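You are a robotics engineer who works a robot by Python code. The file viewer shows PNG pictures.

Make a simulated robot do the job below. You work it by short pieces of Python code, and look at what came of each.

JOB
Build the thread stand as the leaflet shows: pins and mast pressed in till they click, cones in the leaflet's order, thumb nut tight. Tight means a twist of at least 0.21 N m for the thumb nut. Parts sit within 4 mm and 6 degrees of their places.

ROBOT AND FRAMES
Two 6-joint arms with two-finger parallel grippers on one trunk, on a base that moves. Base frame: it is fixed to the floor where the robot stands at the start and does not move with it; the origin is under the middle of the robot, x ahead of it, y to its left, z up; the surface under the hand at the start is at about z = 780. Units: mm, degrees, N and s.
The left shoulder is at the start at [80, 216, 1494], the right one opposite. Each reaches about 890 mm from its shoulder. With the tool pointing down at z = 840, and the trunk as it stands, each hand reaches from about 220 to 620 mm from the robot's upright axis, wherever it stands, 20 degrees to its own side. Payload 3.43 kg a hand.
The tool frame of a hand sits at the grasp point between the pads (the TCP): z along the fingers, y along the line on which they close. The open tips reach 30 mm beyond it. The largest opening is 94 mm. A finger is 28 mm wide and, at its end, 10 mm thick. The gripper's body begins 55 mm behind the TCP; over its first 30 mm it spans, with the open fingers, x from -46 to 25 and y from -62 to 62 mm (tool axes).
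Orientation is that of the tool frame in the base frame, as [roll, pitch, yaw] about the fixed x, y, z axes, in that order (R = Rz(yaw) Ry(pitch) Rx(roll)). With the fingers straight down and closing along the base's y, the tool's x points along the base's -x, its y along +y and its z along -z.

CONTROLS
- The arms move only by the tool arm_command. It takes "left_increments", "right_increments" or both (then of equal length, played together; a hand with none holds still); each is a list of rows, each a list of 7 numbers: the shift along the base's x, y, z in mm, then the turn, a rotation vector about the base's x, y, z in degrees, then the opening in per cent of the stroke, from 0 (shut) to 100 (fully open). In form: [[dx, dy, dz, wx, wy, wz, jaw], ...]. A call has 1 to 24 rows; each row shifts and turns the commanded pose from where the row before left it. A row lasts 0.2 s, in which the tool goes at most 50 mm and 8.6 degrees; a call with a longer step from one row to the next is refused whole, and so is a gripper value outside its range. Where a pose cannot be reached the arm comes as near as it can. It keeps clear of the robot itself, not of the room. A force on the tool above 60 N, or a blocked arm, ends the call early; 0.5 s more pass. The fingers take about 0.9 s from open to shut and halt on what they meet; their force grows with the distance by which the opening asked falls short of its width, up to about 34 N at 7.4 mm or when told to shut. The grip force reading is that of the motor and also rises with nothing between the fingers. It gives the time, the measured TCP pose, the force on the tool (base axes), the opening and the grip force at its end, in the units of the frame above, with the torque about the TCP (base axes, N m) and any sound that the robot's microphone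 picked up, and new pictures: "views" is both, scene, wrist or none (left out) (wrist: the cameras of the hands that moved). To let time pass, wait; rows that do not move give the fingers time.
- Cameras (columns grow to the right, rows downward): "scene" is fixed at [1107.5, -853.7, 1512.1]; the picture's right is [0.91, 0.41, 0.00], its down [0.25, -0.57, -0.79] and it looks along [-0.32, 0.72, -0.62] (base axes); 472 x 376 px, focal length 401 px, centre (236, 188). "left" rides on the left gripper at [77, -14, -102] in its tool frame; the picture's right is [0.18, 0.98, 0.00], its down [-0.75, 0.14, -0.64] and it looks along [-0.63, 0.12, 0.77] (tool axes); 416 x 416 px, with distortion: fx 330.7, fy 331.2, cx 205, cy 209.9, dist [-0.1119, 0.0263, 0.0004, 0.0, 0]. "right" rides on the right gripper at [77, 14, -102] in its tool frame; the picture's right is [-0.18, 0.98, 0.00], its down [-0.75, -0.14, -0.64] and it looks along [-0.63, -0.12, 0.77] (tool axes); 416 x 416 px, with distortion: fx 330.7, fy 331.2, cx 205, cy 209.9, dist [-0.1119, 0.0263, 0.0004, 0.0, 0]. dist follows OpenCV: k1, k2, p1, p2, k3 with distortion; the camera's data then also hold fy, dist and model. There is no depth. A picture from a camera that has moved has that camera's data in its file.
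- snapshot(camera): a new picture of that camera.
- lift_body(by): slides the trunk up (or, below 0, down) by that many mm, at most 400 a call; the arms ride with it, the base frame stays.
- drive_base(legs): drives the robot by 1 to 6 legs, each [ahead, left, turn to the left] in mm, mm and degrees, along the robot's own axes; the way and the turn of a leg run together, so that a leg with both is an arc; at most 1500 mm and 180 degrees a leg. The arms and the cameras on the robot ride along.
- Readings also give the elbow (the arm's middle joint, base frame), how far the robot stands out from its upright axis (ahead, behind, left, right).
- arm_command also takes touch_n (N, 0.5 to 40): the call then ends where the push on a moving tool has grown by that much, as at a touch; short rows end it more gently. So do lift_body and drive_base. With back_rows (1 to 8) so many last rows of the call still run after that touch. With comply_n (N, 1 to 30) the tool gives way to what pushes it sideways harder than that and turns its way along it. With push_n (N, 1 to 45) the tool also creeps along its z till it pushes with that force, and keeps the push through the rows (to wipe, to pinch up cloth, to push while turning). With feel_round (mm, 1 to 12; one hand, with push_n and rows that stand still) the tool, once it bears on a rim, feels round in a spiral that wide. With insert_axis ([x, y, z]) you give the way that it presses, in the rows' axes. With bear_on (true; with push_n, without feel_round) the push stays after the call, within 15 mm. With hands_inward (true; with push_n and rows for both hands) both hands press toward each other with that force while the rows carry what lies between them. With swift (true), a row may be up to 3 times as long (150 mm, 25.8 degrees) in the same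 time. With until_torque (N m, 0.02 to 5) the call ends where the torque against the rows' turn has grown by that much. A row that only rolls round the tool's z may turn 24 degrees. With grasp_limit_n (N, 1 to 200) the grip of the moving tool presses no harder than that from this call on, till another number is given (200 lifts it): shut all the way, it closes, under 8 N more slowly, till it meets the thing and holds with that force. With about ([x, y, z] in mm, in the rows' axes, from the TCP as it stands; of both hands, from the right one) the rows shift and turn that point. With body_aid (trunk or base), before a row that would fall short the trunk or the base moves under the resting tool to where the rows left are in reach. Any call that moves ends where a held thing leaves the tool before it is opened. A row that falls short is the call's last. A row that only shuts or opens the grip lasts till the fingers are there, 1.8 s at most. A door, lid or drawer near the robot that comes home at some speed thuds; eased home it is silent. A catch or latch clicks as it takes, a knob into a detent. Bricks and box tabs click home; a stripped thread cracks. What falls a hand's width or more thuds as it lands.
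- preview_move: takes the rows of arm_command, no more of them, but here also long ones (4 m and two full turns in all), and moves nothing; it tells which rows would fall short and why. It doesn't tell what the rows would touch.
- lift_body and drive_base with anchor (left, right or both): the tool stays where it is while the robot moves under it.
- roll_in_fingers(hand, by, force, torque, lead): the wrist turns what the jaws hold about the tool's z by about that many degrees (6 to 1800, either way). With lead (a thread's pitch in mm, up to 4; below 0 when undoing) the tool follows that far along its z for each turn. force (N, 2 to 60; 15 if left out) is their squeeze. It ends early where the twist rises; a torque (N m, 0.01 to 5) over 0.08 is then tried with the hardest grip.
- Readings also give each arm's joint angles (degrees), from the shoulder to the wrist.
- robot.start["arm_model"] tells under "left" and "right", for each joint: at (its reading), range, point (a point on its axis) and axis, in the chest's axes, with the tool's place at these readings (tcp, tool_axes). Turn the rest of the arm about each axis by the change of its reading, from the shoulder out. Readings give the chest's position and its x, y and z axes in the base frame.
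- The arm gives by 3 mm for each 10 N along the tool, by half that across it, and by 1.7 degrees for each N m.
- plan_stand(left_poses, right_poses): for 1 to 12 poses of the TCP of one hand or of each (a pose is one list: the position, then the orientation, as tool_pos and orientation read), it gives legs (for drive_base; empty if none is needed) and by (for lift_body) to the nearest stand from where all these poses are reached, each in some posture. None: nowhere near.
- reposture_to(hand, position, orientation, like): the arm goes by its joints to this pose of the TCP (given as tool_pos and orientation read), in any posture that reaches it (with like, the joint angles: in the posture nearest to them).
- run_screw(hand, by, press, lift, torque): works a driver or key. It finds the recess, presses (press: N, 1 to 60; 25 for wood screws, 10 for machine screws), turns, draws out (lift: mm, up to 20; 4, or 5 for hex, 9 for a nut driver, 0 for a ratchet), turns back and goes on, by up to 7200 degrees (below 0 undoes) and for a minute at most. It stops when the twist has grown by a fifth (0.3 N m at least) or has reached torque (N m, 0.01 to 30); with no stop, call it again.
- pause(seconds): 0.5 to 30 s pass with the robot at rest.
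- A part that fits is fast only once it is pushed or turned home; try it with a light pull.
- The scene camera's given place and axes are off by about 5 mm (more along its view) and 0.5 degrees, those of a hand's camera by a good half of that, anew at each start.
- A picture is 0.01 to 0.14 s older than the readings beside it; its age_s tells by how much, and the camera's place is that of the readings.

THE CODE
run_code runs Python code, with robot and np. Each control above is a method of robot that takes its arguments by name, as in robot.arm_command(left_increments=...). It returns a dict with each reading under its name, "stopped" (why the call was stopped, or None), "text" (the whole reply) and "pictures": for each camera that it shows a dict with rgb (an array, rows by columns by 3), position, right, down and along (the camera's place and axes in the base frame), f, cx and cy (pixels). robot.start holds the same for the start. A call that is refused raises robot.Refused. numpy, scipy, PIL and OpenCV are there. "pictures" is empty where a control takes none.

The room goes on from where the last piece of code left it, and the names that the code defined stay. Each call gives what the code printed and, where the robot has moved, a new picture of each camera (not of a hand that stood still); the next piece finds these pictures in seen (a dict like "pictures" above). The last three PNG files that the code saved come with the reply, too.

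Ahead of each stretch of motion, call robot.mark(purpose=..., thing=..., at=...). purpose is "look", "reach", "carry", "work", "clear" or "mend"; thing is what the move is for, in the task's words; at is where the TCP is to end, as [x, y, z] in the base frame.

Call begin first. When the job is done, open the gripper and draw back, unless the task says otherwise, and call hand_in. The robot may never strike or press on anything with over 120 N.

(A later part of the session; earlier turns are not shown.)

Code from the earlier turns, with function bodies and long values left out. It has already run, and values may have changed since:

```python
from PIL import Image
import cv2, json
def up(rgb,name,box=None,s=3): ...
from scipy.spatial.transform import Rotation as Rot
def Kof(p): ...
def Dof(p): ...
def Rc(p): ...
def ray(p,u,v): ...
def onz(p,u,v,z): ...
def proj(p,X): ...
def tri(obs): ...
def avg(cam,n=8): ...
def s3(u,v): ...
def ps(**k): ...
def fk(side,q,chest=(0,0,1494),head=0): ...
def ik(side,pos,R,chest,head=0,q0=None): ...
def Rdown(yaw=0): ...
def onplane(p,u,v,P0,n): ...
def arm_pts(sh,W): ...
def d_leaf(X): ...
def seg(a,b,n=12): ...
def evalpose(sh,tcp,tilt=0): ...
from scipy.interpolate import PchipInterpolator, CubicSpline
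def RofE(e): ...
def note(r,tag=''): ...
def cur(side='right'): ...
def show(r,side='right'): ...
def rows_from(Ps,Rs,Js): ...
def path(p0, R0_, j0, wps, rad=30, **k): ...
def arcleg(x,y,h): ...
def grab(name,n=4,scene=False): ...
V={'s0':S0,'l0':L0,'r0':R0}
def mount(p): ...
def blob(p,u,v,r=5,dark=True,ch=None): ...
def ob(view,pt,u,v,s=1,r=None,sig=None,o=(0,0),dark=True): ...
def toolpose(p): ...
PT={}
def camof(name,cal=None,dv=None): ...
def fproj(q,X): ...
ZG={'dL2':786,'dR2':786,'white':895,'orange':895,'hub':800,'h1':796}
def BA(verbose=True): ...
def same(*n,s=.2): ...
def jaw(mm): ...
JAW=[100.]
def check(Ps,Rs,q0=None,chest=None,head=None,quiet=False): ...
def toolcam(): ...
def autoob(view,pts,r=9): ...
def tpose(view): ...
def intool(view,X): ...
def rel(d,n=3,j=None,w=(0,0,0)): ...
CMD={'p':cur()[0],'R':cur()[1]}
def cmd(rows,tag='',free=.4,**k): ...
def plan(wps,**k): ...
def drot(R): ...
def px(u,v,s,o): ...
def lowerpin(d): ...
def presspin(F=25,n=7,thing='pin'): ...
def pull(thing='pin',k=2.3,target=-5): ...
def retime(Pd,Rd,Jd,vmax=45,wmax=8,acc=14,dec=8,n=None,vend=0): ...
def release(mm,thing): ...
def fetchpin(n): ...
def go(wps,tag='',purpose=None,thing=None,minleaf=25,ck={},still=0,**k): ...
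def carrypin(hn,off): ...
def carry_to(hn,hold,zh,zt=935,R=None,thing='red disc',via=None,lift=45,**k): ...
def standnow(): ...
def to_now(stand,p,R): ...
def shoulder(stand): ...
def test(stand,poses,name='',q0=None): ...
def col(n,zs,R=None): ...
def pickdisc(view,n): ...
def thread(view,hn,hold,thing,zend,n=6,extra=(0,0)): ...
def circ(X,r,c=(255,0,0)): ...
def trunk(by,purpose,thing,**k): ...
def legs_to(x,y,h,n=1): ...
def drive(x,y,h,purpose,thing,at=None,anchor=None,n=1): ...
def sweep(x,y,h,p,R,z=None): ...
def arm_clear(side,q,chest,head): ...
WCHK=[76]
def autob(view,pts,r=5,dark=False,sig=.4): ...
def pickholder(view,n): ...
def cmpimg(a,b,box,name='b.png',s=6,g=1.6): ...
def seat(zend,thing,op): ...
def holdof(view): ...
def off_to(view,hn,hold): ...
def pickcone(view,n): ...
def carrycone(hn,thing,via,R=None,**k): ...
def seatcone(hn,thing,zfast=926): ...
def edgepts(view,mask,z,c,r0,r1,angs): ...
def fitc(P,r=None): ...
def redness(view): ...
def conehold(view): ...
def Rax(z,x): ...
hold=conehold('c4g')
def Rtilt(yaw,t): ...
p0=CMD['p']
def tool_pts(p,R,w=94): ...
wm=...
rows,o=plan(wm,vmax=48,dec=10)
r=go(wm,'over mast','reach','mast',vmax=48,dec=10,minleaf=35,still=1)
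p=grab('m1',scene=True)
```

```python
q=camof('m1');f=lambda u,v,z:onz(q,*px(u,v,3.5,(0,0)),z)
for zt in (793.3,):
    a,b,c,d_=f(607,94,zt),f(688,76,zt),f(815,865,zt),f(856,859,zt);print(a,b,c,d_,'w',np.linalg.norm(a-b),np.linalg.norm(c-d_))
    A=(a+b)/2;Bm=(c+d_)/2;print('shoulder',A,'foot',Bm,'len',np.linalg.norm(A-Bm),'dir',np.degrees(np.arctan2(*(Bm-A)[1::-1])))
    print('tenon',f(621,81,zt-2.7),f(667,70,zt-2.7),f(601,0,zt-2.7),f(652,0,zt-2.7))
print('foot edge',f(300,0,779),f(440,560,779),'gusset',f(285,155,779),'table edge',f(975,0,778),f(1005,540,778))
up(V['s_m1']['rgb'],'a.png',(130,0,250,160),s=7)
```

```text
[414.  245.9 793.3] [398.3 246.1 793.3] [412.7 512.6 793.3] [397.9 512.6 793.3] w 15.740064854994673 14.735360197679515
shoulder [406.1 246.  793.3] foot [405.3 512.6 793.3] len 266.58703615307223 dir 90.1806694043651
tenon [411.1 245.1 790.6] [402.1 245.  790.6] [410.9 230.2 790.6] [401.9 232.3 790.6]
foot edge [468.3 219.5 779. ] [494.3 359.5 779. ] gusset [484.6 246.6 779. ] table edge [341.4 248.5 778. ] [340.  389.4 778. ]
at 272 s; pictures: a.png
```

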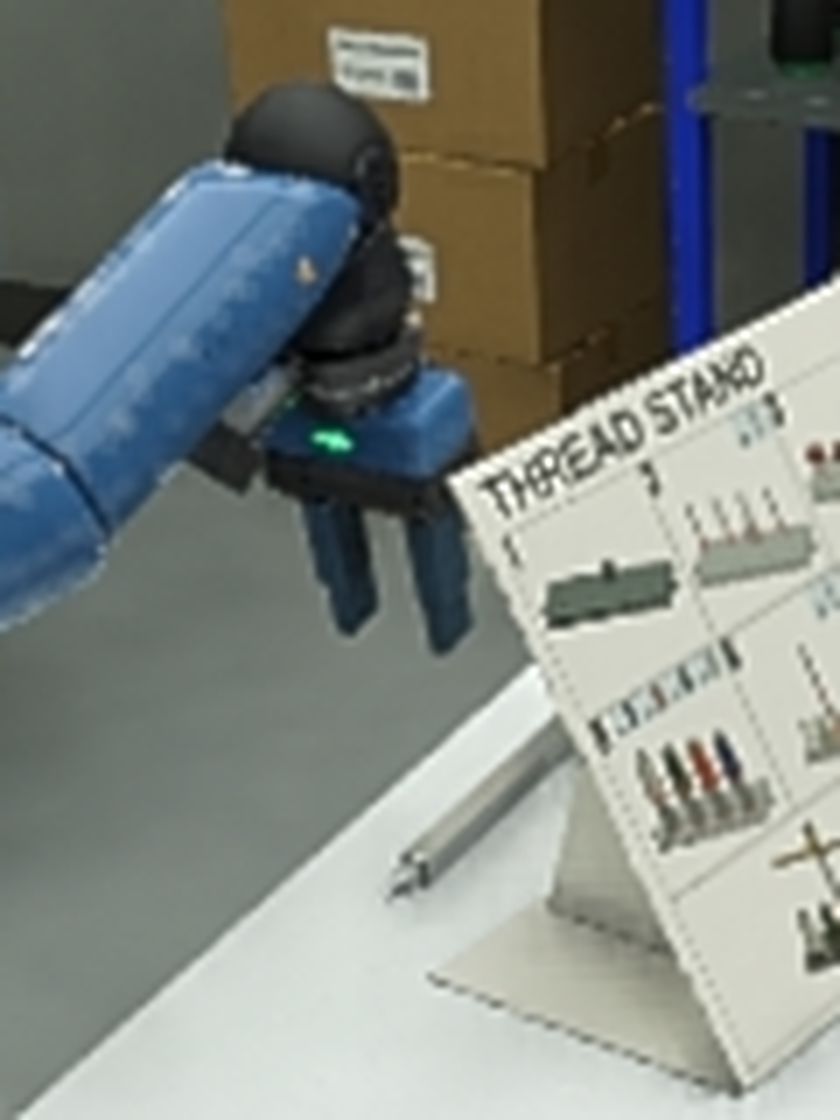

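```python
WCHK[0]=36
for n,u,v in [('ma',607,94),('mb',688,76),('mc',815,865),('md',856,859)]: ob('m1',n,u,v,3.5,sig=.4); ZG[n]=793.3; PT[n]=f(u,v,793.3)
Rm=Rtilt(90.2,12)
r=go([([405.8,309,848],Rm,jaw(36))],'near mast','reach','mast',minleaf=30,still=1)
p=grab('m2',scene=True); up(p['rgb'],'a.png',(0,0,416,290),s=3.5)
```

```text
rows 7 ikerr 0.0 leaf arm/tool [63.3 45.1] elbow z 1066 qmin [ -38.7    2.5   84.7    1.  -100.4   -7.2] qmax [-38.6   7.6 107.8   1.5 -80.4  -5.5]
t 274.0 pos [405.9, 307.3, 847.6] ori [179.9, 12.0, -90.1] F [-0.3, 1.3, 0.1] T [-0.01, -0.04, -0.02] w 36.3 g 0.2 
   q [-38.4, 7.0, 0.0, 85.6, 1.5, -80.7, -6.9] chest [149.5, -35.8, 1426.7] stop None ["right joints allow a turn about the tool's z of: [180.0, -160.0]"]
at 274 s; pictures: scene, right, a.png
```

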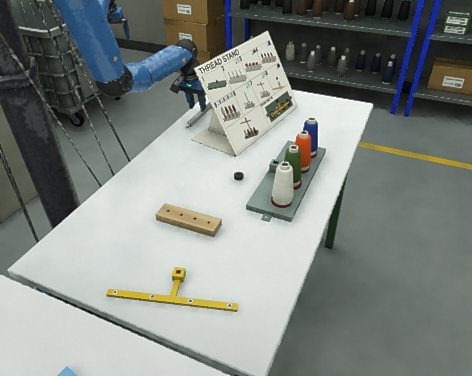

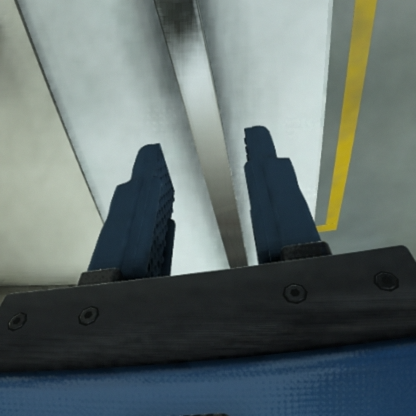

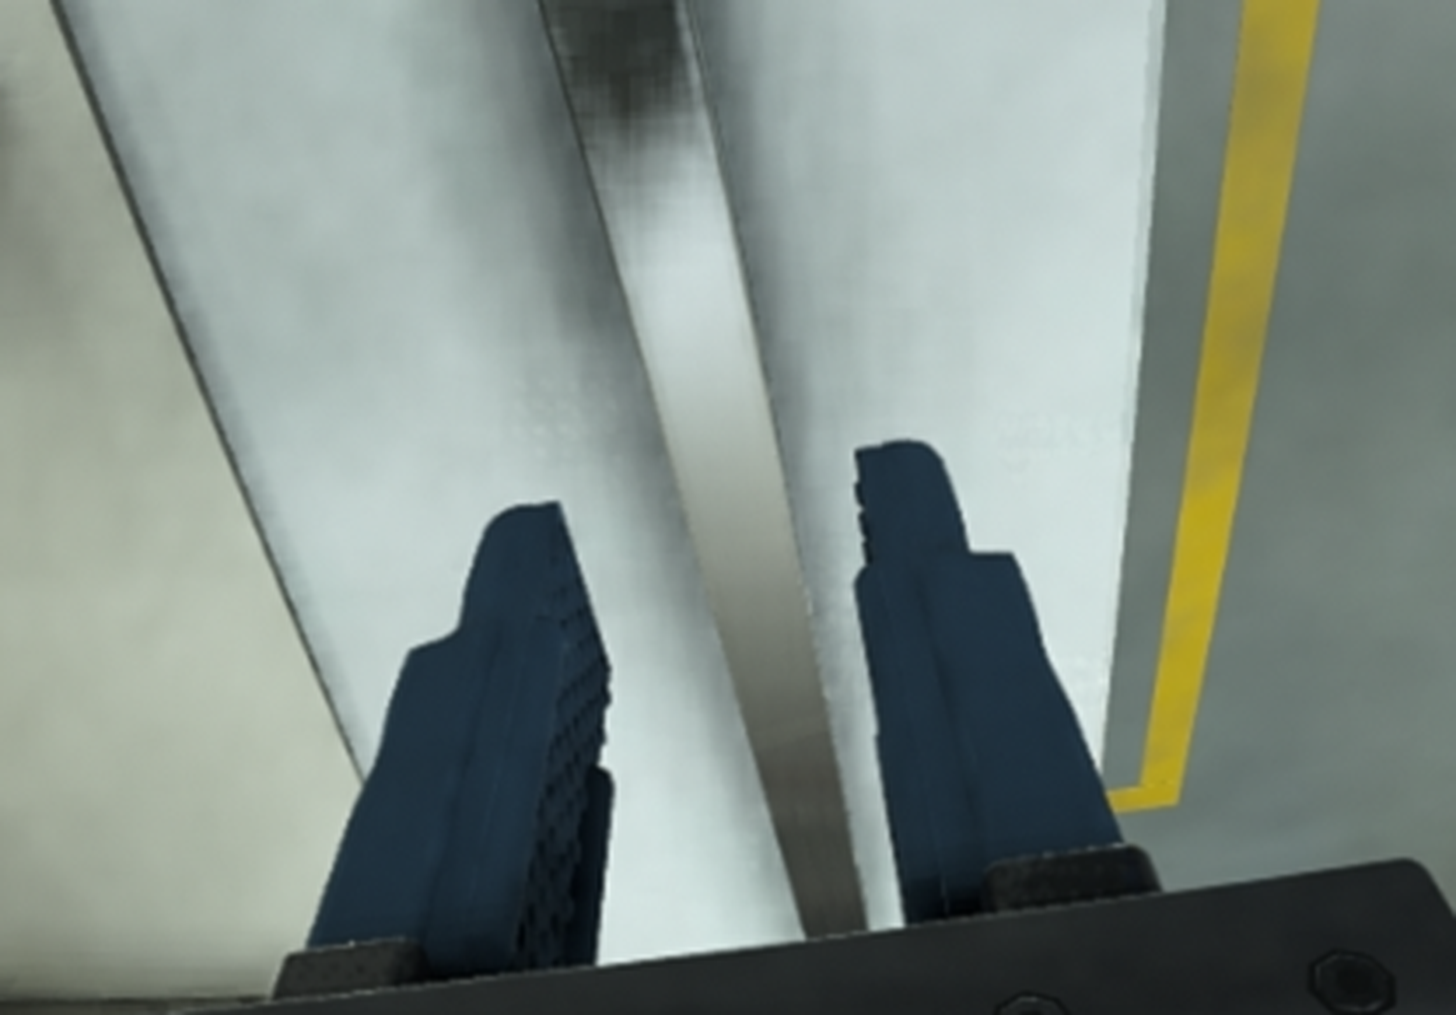

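```python
q=camof('m2');f=lambda u,v,z:onz(q,*px(u,v,3.5,(0,0)),z)
e1=[f(538,0,793.3),f(598,200,793.3),f(740,710,793.3),f(804,938,793.3)];e2=[f(678,0,793.3),f(757,330,793.3),f(832,730,793.3),f(866,928,793.3)]
print(np.array(e1),np.array(e2))
xm=(e1[1][0]+e2[1][0])/2;t=cur()[0];print(xm,CMD['p'])
robot.mark(purpose='reach',thing='mast',at=[float(xm),315,813])
r=cmd(rel([xm-CMD['p'][0],315-CMD['p'][1],818-t[2]],4,j=jaw(30)),'down',free=0)
r=cmd([[0,0,-1.6,0,0,0,JAW[0]]]*7,'touch table',touch_n=3,free=0)
if r['stopped']:
    r=cmd([[0,0,.8,0,0,0,jaw(24)],[0,0,0,0,0,0,0],[0,0,0,0,0,0,0]],'grip mast',free=0)
    p=grab('m3',n=6); up(p['rgb'],'a.png',(60,0,360,280),s=4)
```

```text
[[413.7 249.4 793.3]
 [413.3 272.7 793.3]
 [413.1 371.5 793.3]
 [412.7 461.  793.3]] [[399.1 252.5 793.3]
 [397.4 294.5 793.3]
 [397.2 381.3 793.3]
 [397.4 460.  793.3]]
405.35703830912087 [405.8 308.3 847.8]
t 275.2 pos [406.0, 315.1, 816.5] ori [179.9, 12.0, -90.1] F [-0.4, 0.8, 0.4] T [0.0, 0.0, 0.06] w 29.5 g 0.0 
   q [-38.6, 8.8, 0.0, 77.8, 1.5, -74.7, -6.9] chest [149.5, -35.8, 1426.7] stop None ["right joints allow a turn about the tool's z of: [180.0, -160.0]"]
t 276.9 pos [406.8, 313.6, 812.4] ori [179.9, 11.9, -90.1] F [-0.4, -0.9, 0.3] T [-0.02, -0.03, -0.04] w 29.5 g 0.1 
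   q [-38.6, 8.9, 0.0, 76.7, 1.5, -73.7, -6.9] chest [149.6, -35.5, 1426.7] stop stopped in row 6 (right hand): the force on the tool changed by as much as was asked; the commanded pose now lies on the row's line, as far along as the tool got ["right joints allow a turn about the tool's z of: [180.0, -160.0]", "stopped in row 6 (right hand): the force on the tool changed by as much as was asked; the commanded pose now lies on the row's line, as far along as the tool got"]
t 278.3 pos [406.0, 314.1, 813.5] ori [-180.0, 11.9, -90.1] F [0.7, -0.7, 0.4] T [0.0, -0.02, 0.03] w 15.7 g 34.0 
   q [-38.6, 8.9, 0.0, 76.7, 1.5, -73.9, -7.0] chest [149.5, -35.8, 1426.7] stop None ["right joints allow a turn about the tool's z of: [180.0, -160.0]"]
at 278 s; pictures: scene, right, a.png
```

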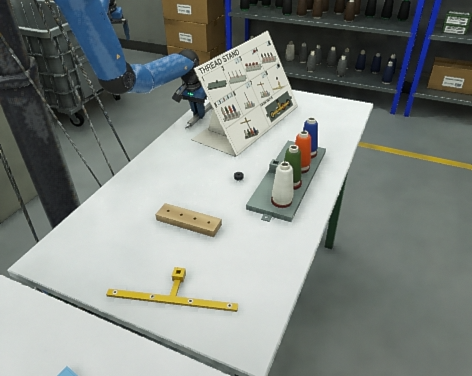

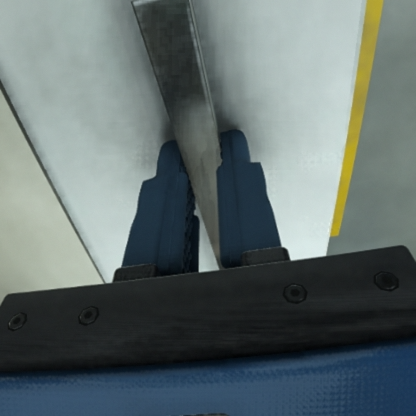

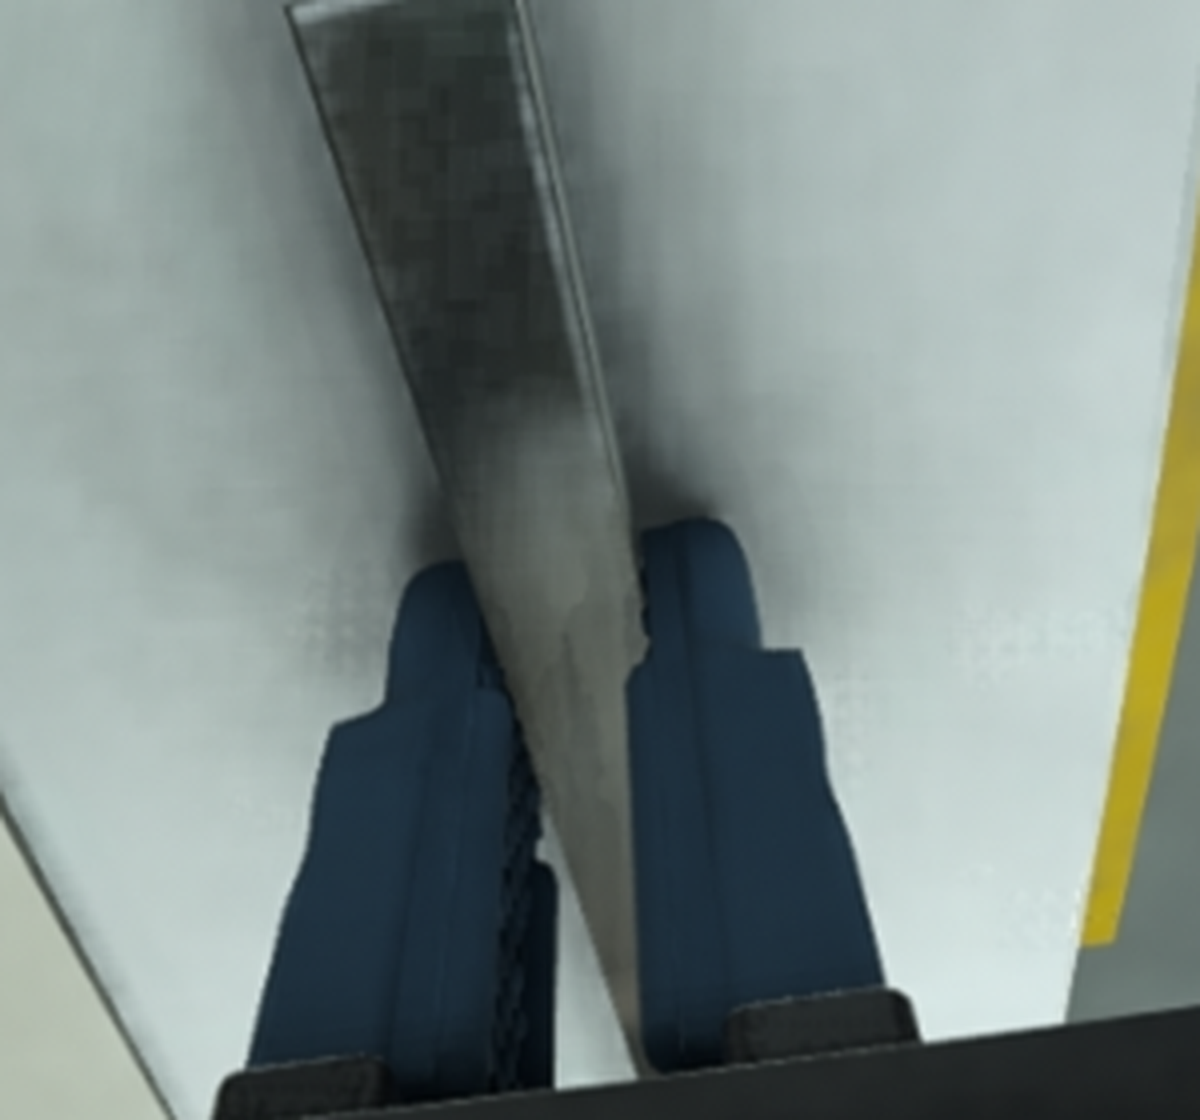

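```python
tg,Rg=cur(); tg=(tg+CMD['p'])/2; print(tg,CMD['p'])
Rg=Rot.from_euler('z',-.1,degrees=True).as_matrix()@Rtilt(90,11.9)
MB=Rg.T@(np.array([tg[0],512.6,785.6])-tg); MU=Rg.T@Rg[:,1]*0+np.array([np.cos(np.radians(11.9)),0,-np.sin(np.radians(11.9))]); MB[1]=0
print('foot in tool',MB,'up in tool',MU,Rg@MU)
r=trunk(76,'carry','mast')
r=note(robot.pause(seconds=.5));print(r['right_mean force'],r['right_torque'])
p=grab('m4',n=6); cmpimg('m3','m4',(120,0,260,280),name='a.png',s=4,g=1.5)
```

```text
[406.4 313.9 813.3] [406.8 313.6 813.2]
foot in tool [-188.8    0.    68.1] up in tool [ 1.   0.  -0.2] [-0. -1. -0.]
t 279.8 pos [406.8, 314.4, 887.6] ori [-180.0, 11.7, -90.1] F [0.0, -0.7, -2.2] T [-0.05, 0.0, -0.01] w 15.7 g 34.5 
   q [-38.6, 9.0, 0.0, 76.4, 1.4, -73.9, -6.9] chest [148.7, -35.0, 1503.0] stop None []
[-0.12, -0.25, -2.05] [-0.09, 0.02, 0.01]
at 280 s; pictures: scene, right, left, a.png
```

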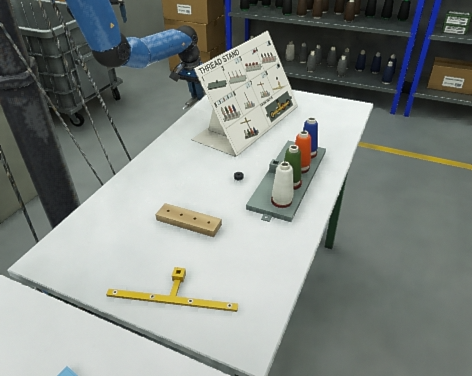

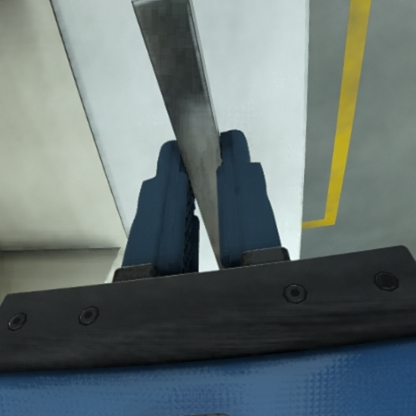

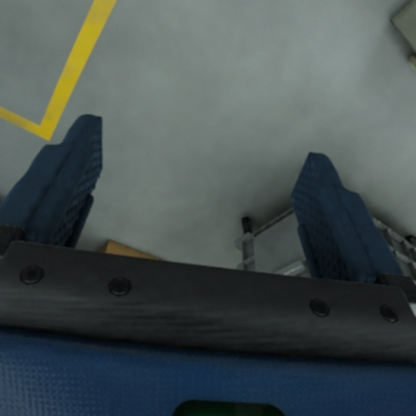

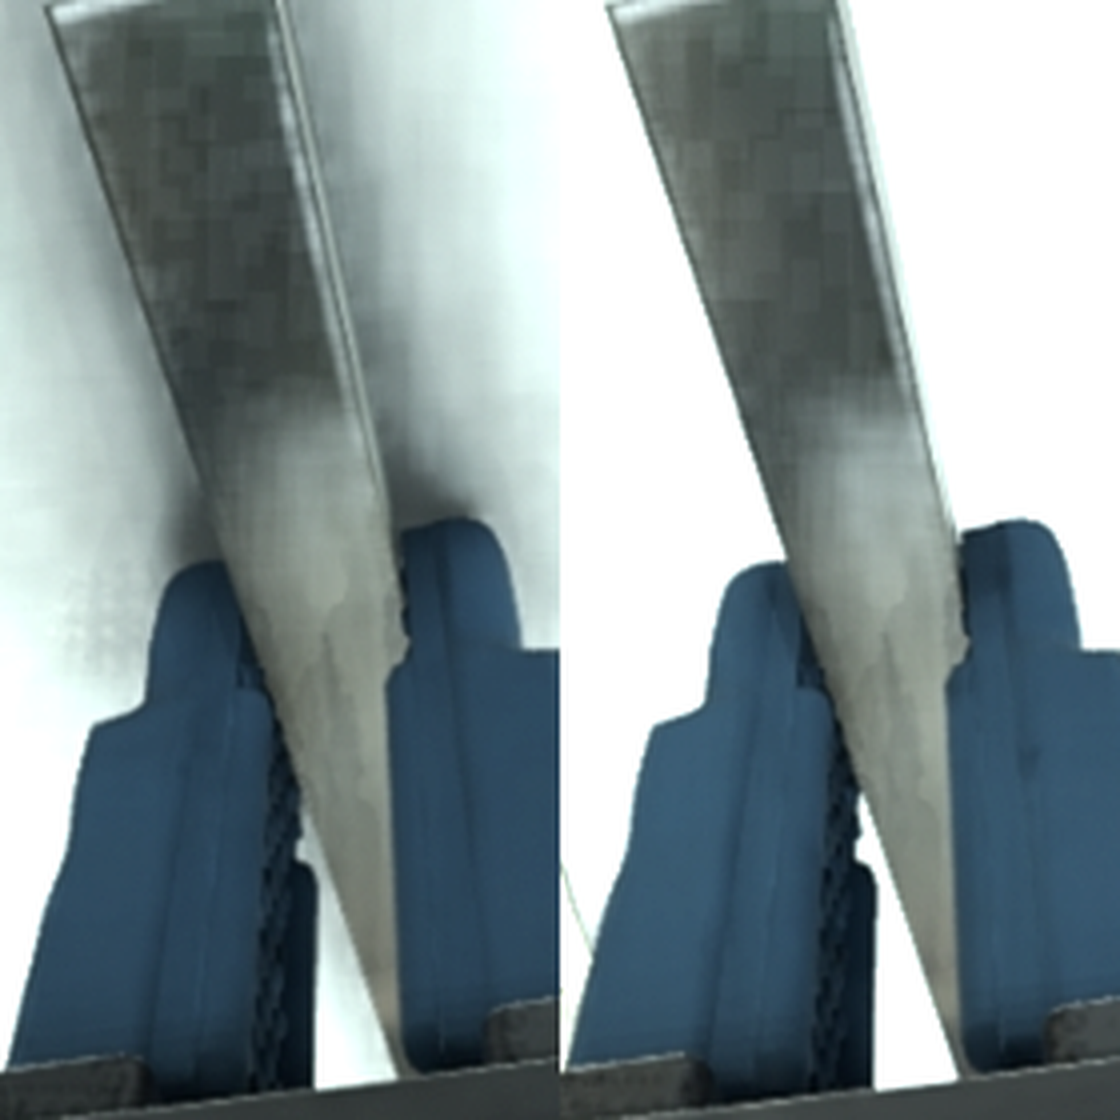

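```python
WCHK[0]=16
GT=MB+MU*193   # point of the mast's axis between the pads, tool frame
def Rmast(th,ph,yaw=0): return Rot.from_euler('z',yaw,degrees=True).as_matrix()@Rot.from_euler('x',-ph,degrees=True).as_matrix()@Rot.from_euler('y',-th,degrees=True).as_matrix()@Rtilt(90,11.9)
SOCK=(PT['si1']+PT['si2']+PT['si3']+PT['si4'])/4;print(SOCK,GT)
def mastpath(K,n=300,**k):
    K=np.array(K,float);d=np.maximum(np.linalg.norm(np.diff(K[:,:3],axis=0),axis=1),5.6*np.linalg.norm(np.diff(K[:,3:5],axis=0),axis=1));u=np.r_[0,np.cumsum(d)]
    X=PchipInterpolator(u,K)(np.linspace(0,u[-1],n));Rs=[Rmast(x[3],x[4],x[5]) for x in X]
    dR=Rot.from_matrix(CMD['R']@Rs[0].T).as_rotvec();w=np.clip(1-np.linspace(0,5,n),0,1)
    Rs=[Rot.from_rotvec(dR*wi).as_matrix()@R for R,wi in zip(Rs,w)]
    P=np.array([x[:3]-R@GT for x,R in zip(X,Rs)]);P=P+(CMD['p']-P[0])*w[:,None]
    return retime(P,Rot.from_matrix(Rs),np.zeros(n),**k)
def mastclear(Ps,Rs):
    out=[]
    for p,R in zip(Ps,Rs):
        X=p+(MB+np.linspace(0,302,25)[:,None]*MU)@R.T
        dc=min((np.linalg.norm(np.c_[X[:,:2]-PT[h][:2],np.clip(X[:,2]-917,0,None)],axis=1)-29-11).min() for h in('h1','h2','h3','h4'))
        out.append([d_leaf(X).min()-11,dc,X[:,2].min()])
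    return np.array(out)
G0=CMD['p']+CMD['R']@GT
K=[[*G0,0,0,0],[402,315,1010,8,0,0],[425,300,1110,36,0,0],[530,275,1150,62,3,0],[680,190,1150,84,22,0],[770,110,1100,90,62,.3],[793,88,1050,90,88,.6],[SOCK[0],SOCK[1],SOCK[2]+193+14,90,90,.6]]
Ps,Rs,Js=mastpath(K,vmax=46,wmax=8.2,acc=16,dec=8);o=check(Ps,Rs);mc=mastclear(Ps,Rs)
print(np.c_[Ps,o[:,:3],mc,o[:,4:]].round())
rows=rows_from(Ps,Rs,Js)
```

```text
[797.1  87.  824.8] [ 0.1  0.  28.3]
rows 27 ikerr 0.0 leaf arm/tool [65.5 50.2] elbow z 1139 qmin [ -56.   -11.3   76.3  -77.2 -109.9  -98.3] qmax [ -1.2  10.8 113.9   1.6 -45.3  -4.9]
[[ 407.  314.  888.    0.   71.   54.  167.  414.  860.  -38.    9.   76.
     2.  -74.   -7.]
 [ 406.  314.  901.    0.   73.   50.  162.  415.  873.  -39.    9.   79.
     1.  -76.   -7.]
 [ 404.  314.  928.    0.   77.   52.  149.  416.  901.  -39.    8.   85.
     1.  -81.   -7.]
 [ 401.  312.  972.    0.   83.   57.  129.  419.  944.  -40.    8.   93.
    -1.  -89.   -6.]
 [ 399.  310. 1016.    0.  101.   68.  107.  424.  988.  -42.    8.  100.
    -5.  -96.   -5.]
 [ 398.  307. 1060.    0.  129.   93.   92.  432. 1033.  -45.    9.  106.
   -11. -103.   -5.]
 [ 399.  304. 1091.    0.  154.  100.   89.  436. 1065.  -49.   10.  110.
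   -21. -108.   -7.]
 [ 402.  300. 1114.    0.  170.  103.   90.  438. 1089.  -52.   11.  111.
   -30. -110.   -9.]
 [ 408.  295. 1131.    0.  180.  108.   92.  437. 1108.  -55.   11.  112.
   -39. -110.  -12.]
 [ 423.  289. 1145.    0.  180.  109.   91.  427. 1124.  -56.   10.  112.
   -47. -109.  -16.]
 [ 453.  283. 1157.    0.  169.   96.   91.  406. 1136.  -55.    9.  113.
   -54. -105.  -20.]
 [ 489.  275. 1163.    0.  149.   89.   94.  379. 1141.  -52.    6.  113.
   -60. -100.  -24.]
 [ 529.  261. 1162.    0.  123.   85.   81.  347. 1135.  -47.    3.  112.
   -64.  -92.  -26.]
 [ 568.  240. 1159.    0.  103.   74.   78.  315. 1122.  -42.   -1.  112.
   -68.  -85.  -30.]
 [ 606.  217. 1157.    0.   93.   60.   94.  282. 1105.  -36.   -4.  113.
   -71.  -77.  -34.]
 [ 643.  193. 1155.    0.   94.   59.  120.  246. 1084.  -29.   -7.  113.
   -72.  -69.  -40.]
 [ 672.  171. 1152.    0.   95.   60.  137.  207. 1059.  -23.   -9.  114.
   -71.  -63.  -48.]
 [ 694.  152. 1145.    0.   93.   72.  146.  164. 1029.  -17.  -10.  113.
   -70.  -58.  -56.]
 [ 711.  136. 1134.    0.   91.   92.  150.  121.  998.  -13.  -11.  112.
   -69.  -53.  -64.]
 [ 726.  122. 1122.    0.   90.  109.  153.   84.  968.   -9.  -11.  111.
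   -69.  -50.  -71.]
 [ 738.  111. 1110.    0.   89.  117.  154.   58.  940.   -6.  -11.  109.
   -69.  -48.  -78.]
 [ 747.  103. 1099.    0.   87.  120.  155.   52.  917.   -4.  -11.  107.
   -69.  -47.  -85.]
 [ 753.   96. 1089.    0.   84.  118.  156.   42.  898.   -3.  -10.  105.
   -69.  -47.  -92.]
 [ 757.   92. 1078.    0.   80.  114.  156.   37.  883.   -3.  -10.  103.
   -71.  -47.  -96.]
 [ 762.   89. 1066.    0.   75.  109.  156.   36.  868.   -2.   -9.  100.
   -72.  -47.  -98.]
 [ 766.   87. 1053.    0.   70.  104.  155.   37.  854.   -2.   -8.   97.
   -75.  -46.  -98.]
 [ 769.   87. 1041.    0.   67.  100.  154.   37.  843.   -1.   -8.   94.
   -77.  -45.  -97.]
 [ 769.   87. 1038.    0.   65.   99.  154.   37.  839.   -1.   -7.   93.
   -77.  -45.  -96.]]
at 280 s; pictures: none, as the robot has not moved
```

```python
K=[[*G0,0,0,0],[402,315,990,11,0,0],[430,298,1095,38,1,0],[530,272,1138,62,7,0],[675,190,1138,82,28,0],[768,110,1095,90,66,.3],[SOCK[0],SOCK[1],SOCK[2]+193+22,90,90,.6]]
Ps,Rs,Js=mastpath(K,vmax=47.5,wmax=8.4,acc=18,dec=10);o=check(Ps,Rs);mc=mastclear(Ps,Rs);print(mc.min(0),len(Ps)-1)
rows=rows_from(Ps,Rs,Js)
assert len(rows)<=24 and o[:,1:3].min()>42 and mc[:,:2].min()>22
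t=robot.preview_move(right_increments=rows)['text'];print(t)
assert t.startswith('every row')
robot.mark(purpose='carry',thing='mast',at=[float(x) for x in Ps[-1]])
r=cmd(rows,'mast carry',free=0);print(CMD['p'])
p=grab('m5',n=6,scene=True); up(V['s_m5']['rgb'],'a.png',(200,10,340,200),s=6); cmpimg('m3','m5',(120,0,260,280),name='b.png',s=4,g=1.3)
```

```text
rows 24 ikerr 0.0 leaf arm/tool [68.8 50. ] elbow z 1139 qmin [ -55.8  -11.2   76.3  -75.8 -107.7  -98.1] qmax [ -1.2   9.7 112.5   1.6 -45.7  -3.8]
[ 50.5  32.5 846.8] 24
every row is in reach
t 285.4 pos [767.7, 87.1, 1044.8] ori [179.2, -78.0, 1.2] F [0.1, 0.2, -1.8] T [0.05, 0.04, 0.01] w 15.7 g 34.0 
   q [-1.4, -8.2, 0.0, 95.8, -75.6, -46.1, -98.6] chest [149.0, -35.0, 1503.0] stop None ["right joints allow a turn about the tool's z of: [270.0, -70.0]"]
[ 769.4   86.7 1045.5]
at 285 s; pictures: scene, right, a.png, b.png
```

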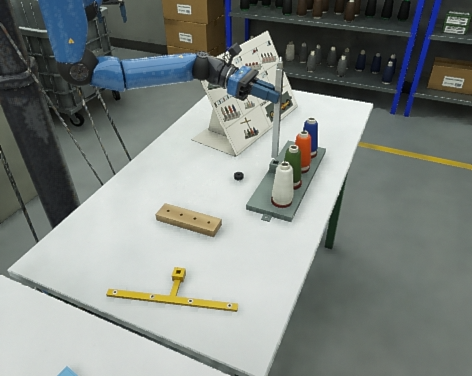

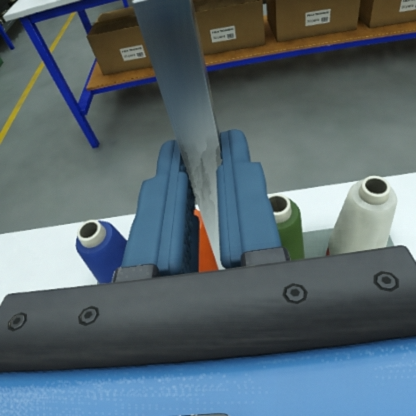

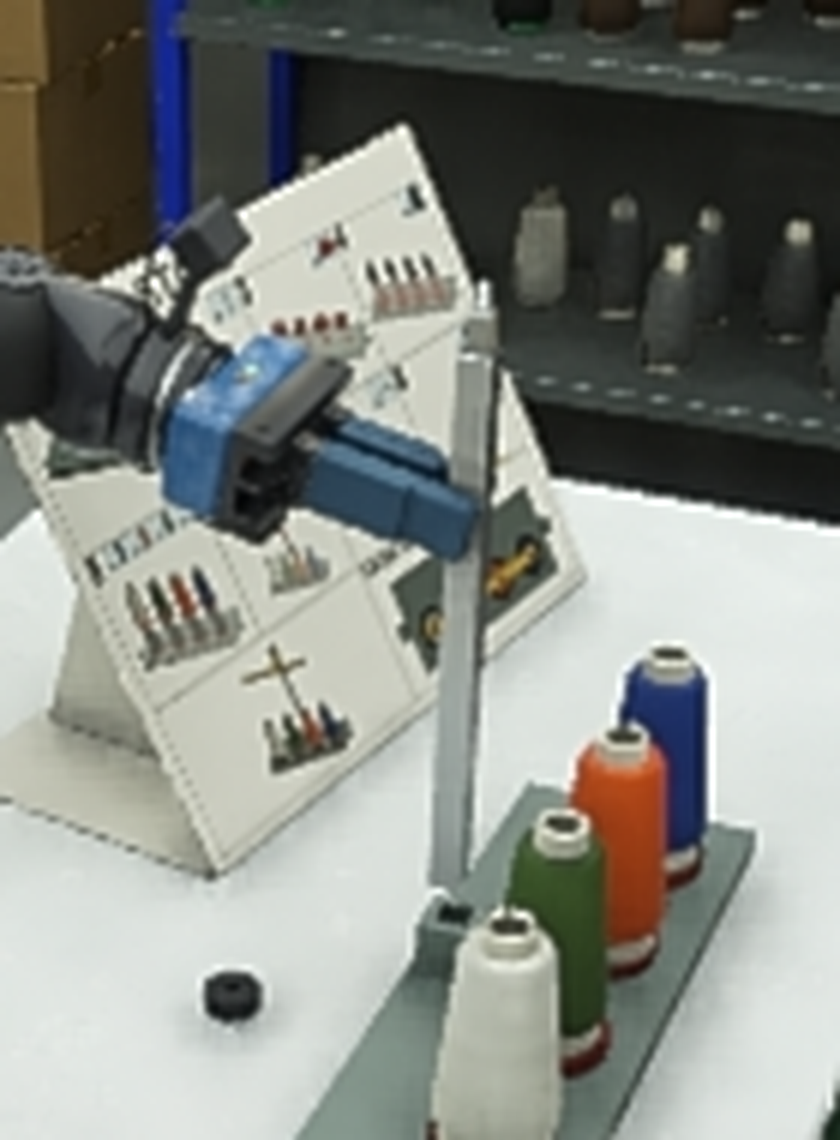

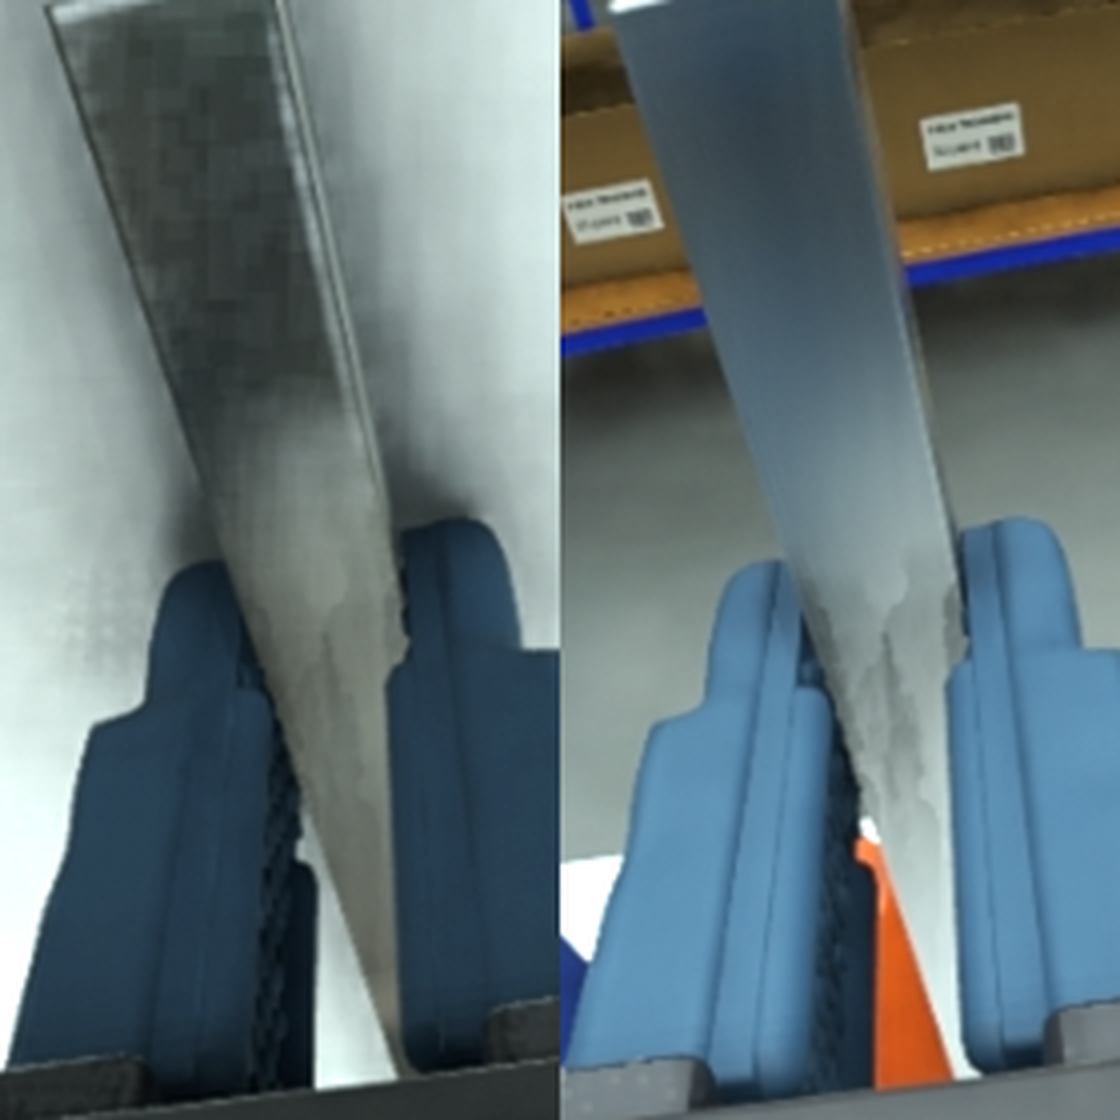

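```python
def mastnow():
    t,R=cur();return t+R@MB,R@MU,R
b,u,R=mastnow();print(b,np.degrees(u[:2]).round(2).tolist(),'yaw',np.degrees(np.arctan2(R[0,1],-R[1,1])),'cmd foot',CMD['p']+CMD['R']@MB)
def overlay(sv,box,s,name,pts):
    q=camof(sv);im=Image.fromarray(V[sv]['rgb']).crop(box);im=np.array(im.resize((im.width*s,im.height*s),Image.BICUBIC))
    for poly,c in pts:
        uv=(fproj(q,np.array(poly))+.5-box[:2])*s;cv2.polylines(im,[uv.round().astype(np.int32)],False,c,1)
    Image.fromarray(im).save(name)
def mastlines(b,u,R,L=266.6):
    e2=R[:,1];e1=np.cross(e2,u);c=[b+7.9*(i*e1+j*e2) for i,j in((1,1),(1,-1),(-1,-1),(-1,1),(1,1))]
    return [(c,(255,0,0))]+[([x,x+u*L],(255,0,0)) for x in c[:4]]+[([x+u*L for x in c],(255,0,0))]
sk=[([PT[n] for n in('si1','si2','si3','si4','si1')],(255,255,0))]
V['s_m5']=avg('scene',12)
overlay('s_m5',(260,130,295,175),26,'a.png',mastlines(b,u,R)+sk); overlay('s_m5',(260,50,295,105),20,'b.png',mastlines(b,u,R))
up(V['s_m5']['rgb'],'c.png',(260,130,295,175),s=26)
```

```text
[795.1  86.7 846. ] [0.1, 0.17] yaw 0.4174797212953743 cmd foot [797.1  87.  846.8]
at 285 s; pictures: a.png, b.png, c.png
```

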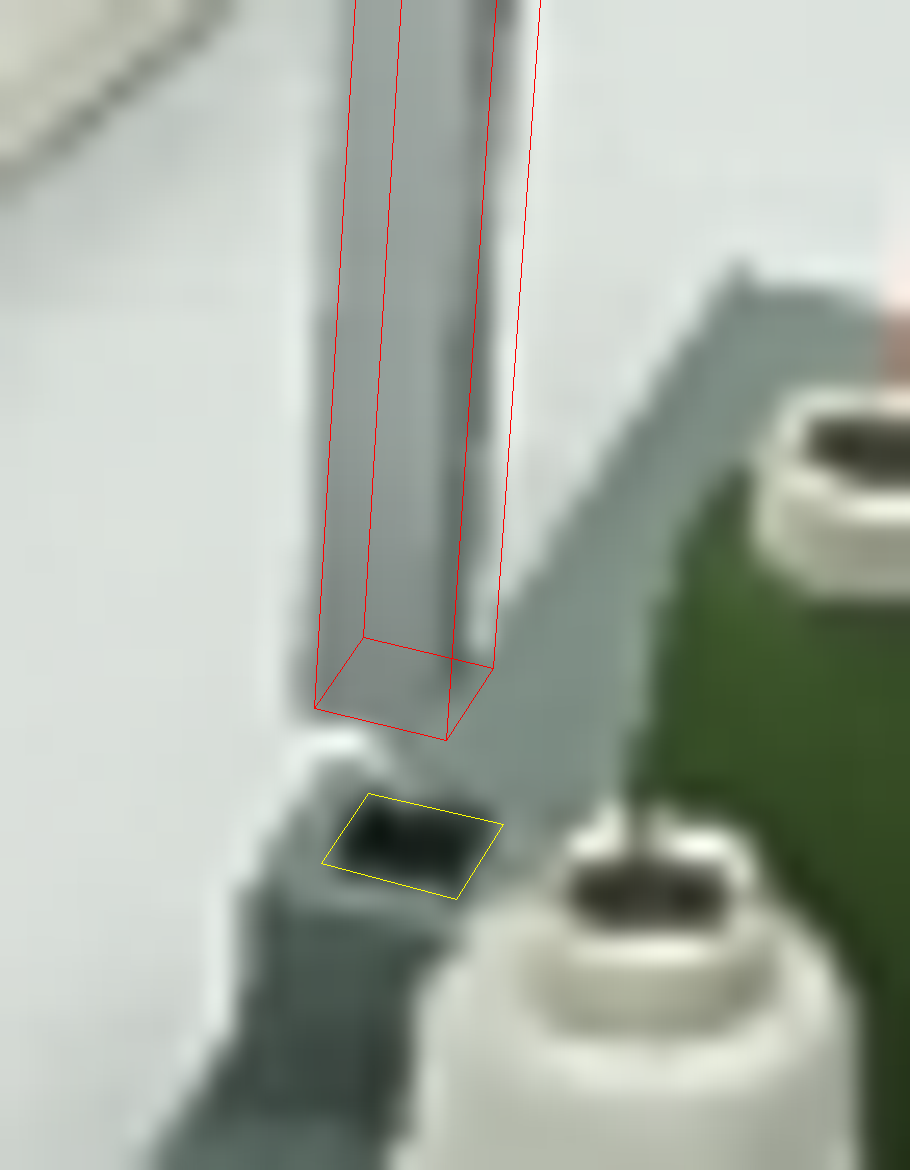

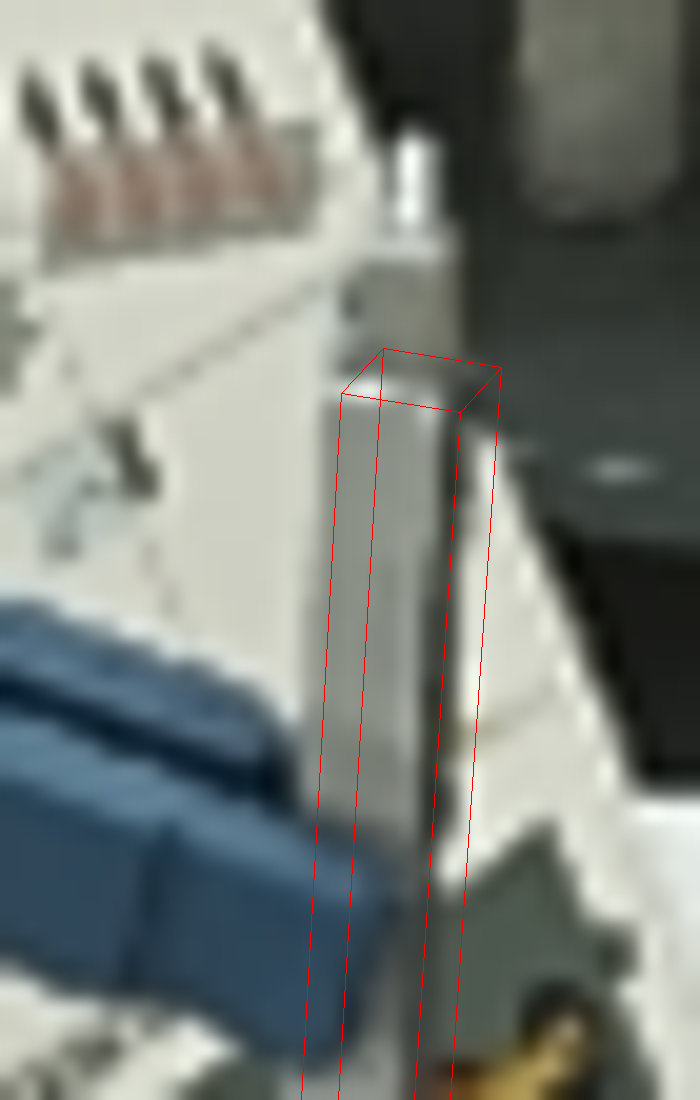

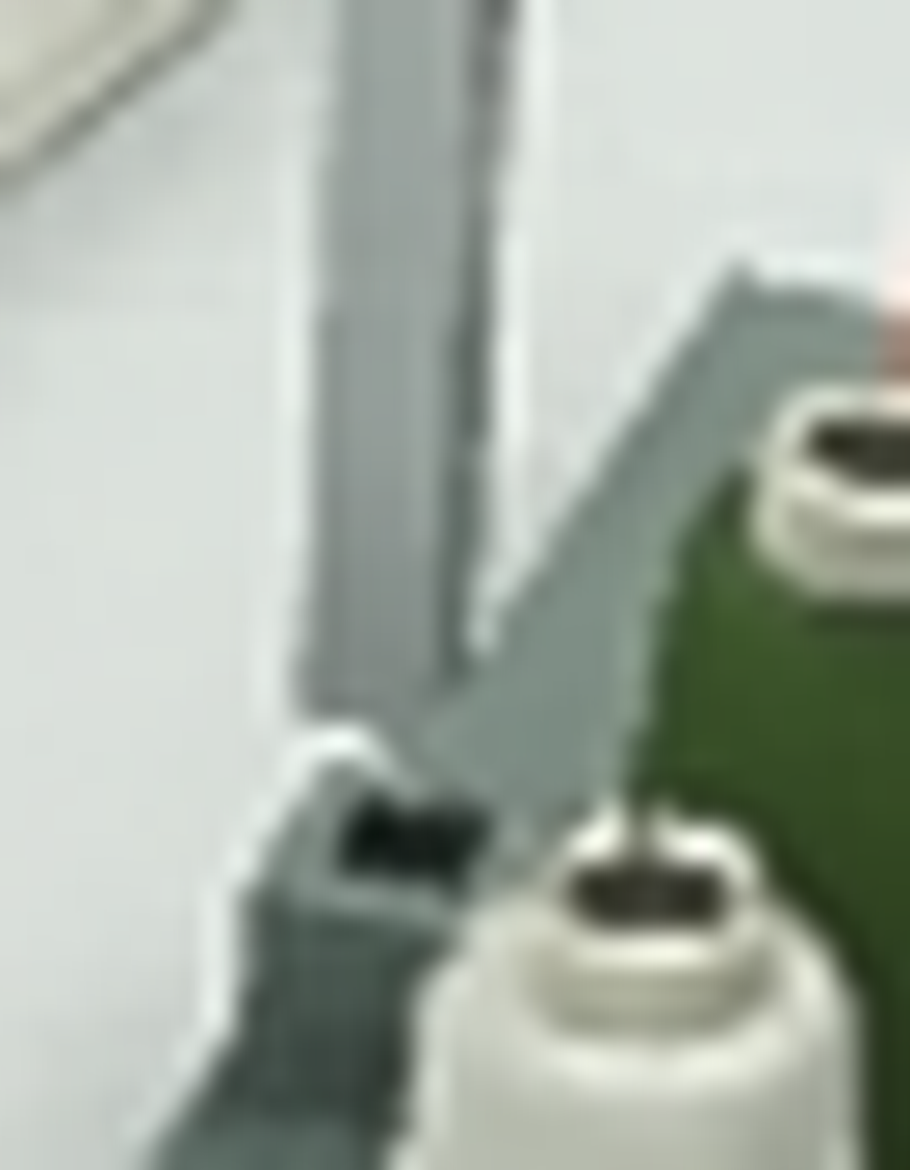

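```python
robot.mark(purpose='carry',thing='mast',at=[772,87.5,1027])
r=cmd(rel([3.0,.8,-17.5],4)+[[0,0,0,0,0,0,0]],'mast low',free=0)
V['s_m6']=avg('scene',12);b,u,R=mastnow();print(b,np.degrees(u[:2]).round(2).tolist())
def edgeoff(sv,b,u,R,zs):
    # sideways offset (mm, along the picture's right) of the mast's silhouette against the prediction
    q=camof(sv);g=V[sv]['rgb'].astype(np.float32).mean(2);e2=R[:,1];e1=np.cross(e2,u);out=[]
    for z in zs:
        c=np.array([b+u*z+7.9*(i*e1+j*e2) for i,j in((1,1),(1,-1),(-1,-1),(-1,1))]);uv=fproj(q,c);l=uv[uv[:,0].argmin()];rr=uv[uv[:,0].argmax()];res=[]
        for p_,sg in((l,-1),(rr,1)):
            xs=p_[0]+np.arange(-2.5,2.5,.05);m=cv2.remap(g,xs[None].astype(np.float32),np.full((1,len(xs)),p_[1],np.float32),cv2.INTER_CUBIC)[0];gr=np.clip(np.gradient(m)*sg,0,None)**2
            res.append((xs*gr).sum()/gr.sum()-p_[0])
        out.append(res)
    return np.array(out).mean(0),(b-q['position'])@q['along']/q['f']
print(edgeoff('s_m6',b,u,R,np.arange(45,100,2.)))
overlay('s_m6',(260,130,295,175),26,'a.png',mastlines(b,u,R)+sk);up(V['s_m6']['rgb'],'c.png',(260,130,295,175),s=26)
q=camof('s_m5');print('socket blob',blob(V['s0'],275.3,162,2.6),blob(V['s_m5'],275.3,162,2.6),fproj(q,SOCK))
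```

```text
t 286.4 pos [772.0, 87.4, 1030.7] ori [179.6, -78.0, 0.7] F [0.2, 0.3, -1.5] T [0.02, 0.03, 0.01] w 15.7 g 33.4 
   q [-1.0, -7.1, 0.0, 91.9, -78.3, -45.1, -94.6] chest [148.9, -35.1, 1503.0] stop None ["right joints allow a turn about the tool's z of: [260.0, -70.0]"]
[799.4  87.3 831.9] [0.1, 0.08]
(array([-0.7, -0.9]), np.float64(2.9696298532958982))
socket blob (np.float64(275.1203310051625), np.float64(161.94754023686605)) (np.float64(275.1122564864157), np.float64(161.97676247051632)) [[275.3 162. ]]
at 286 s; pictures: scene, right, a.png, c.png
```

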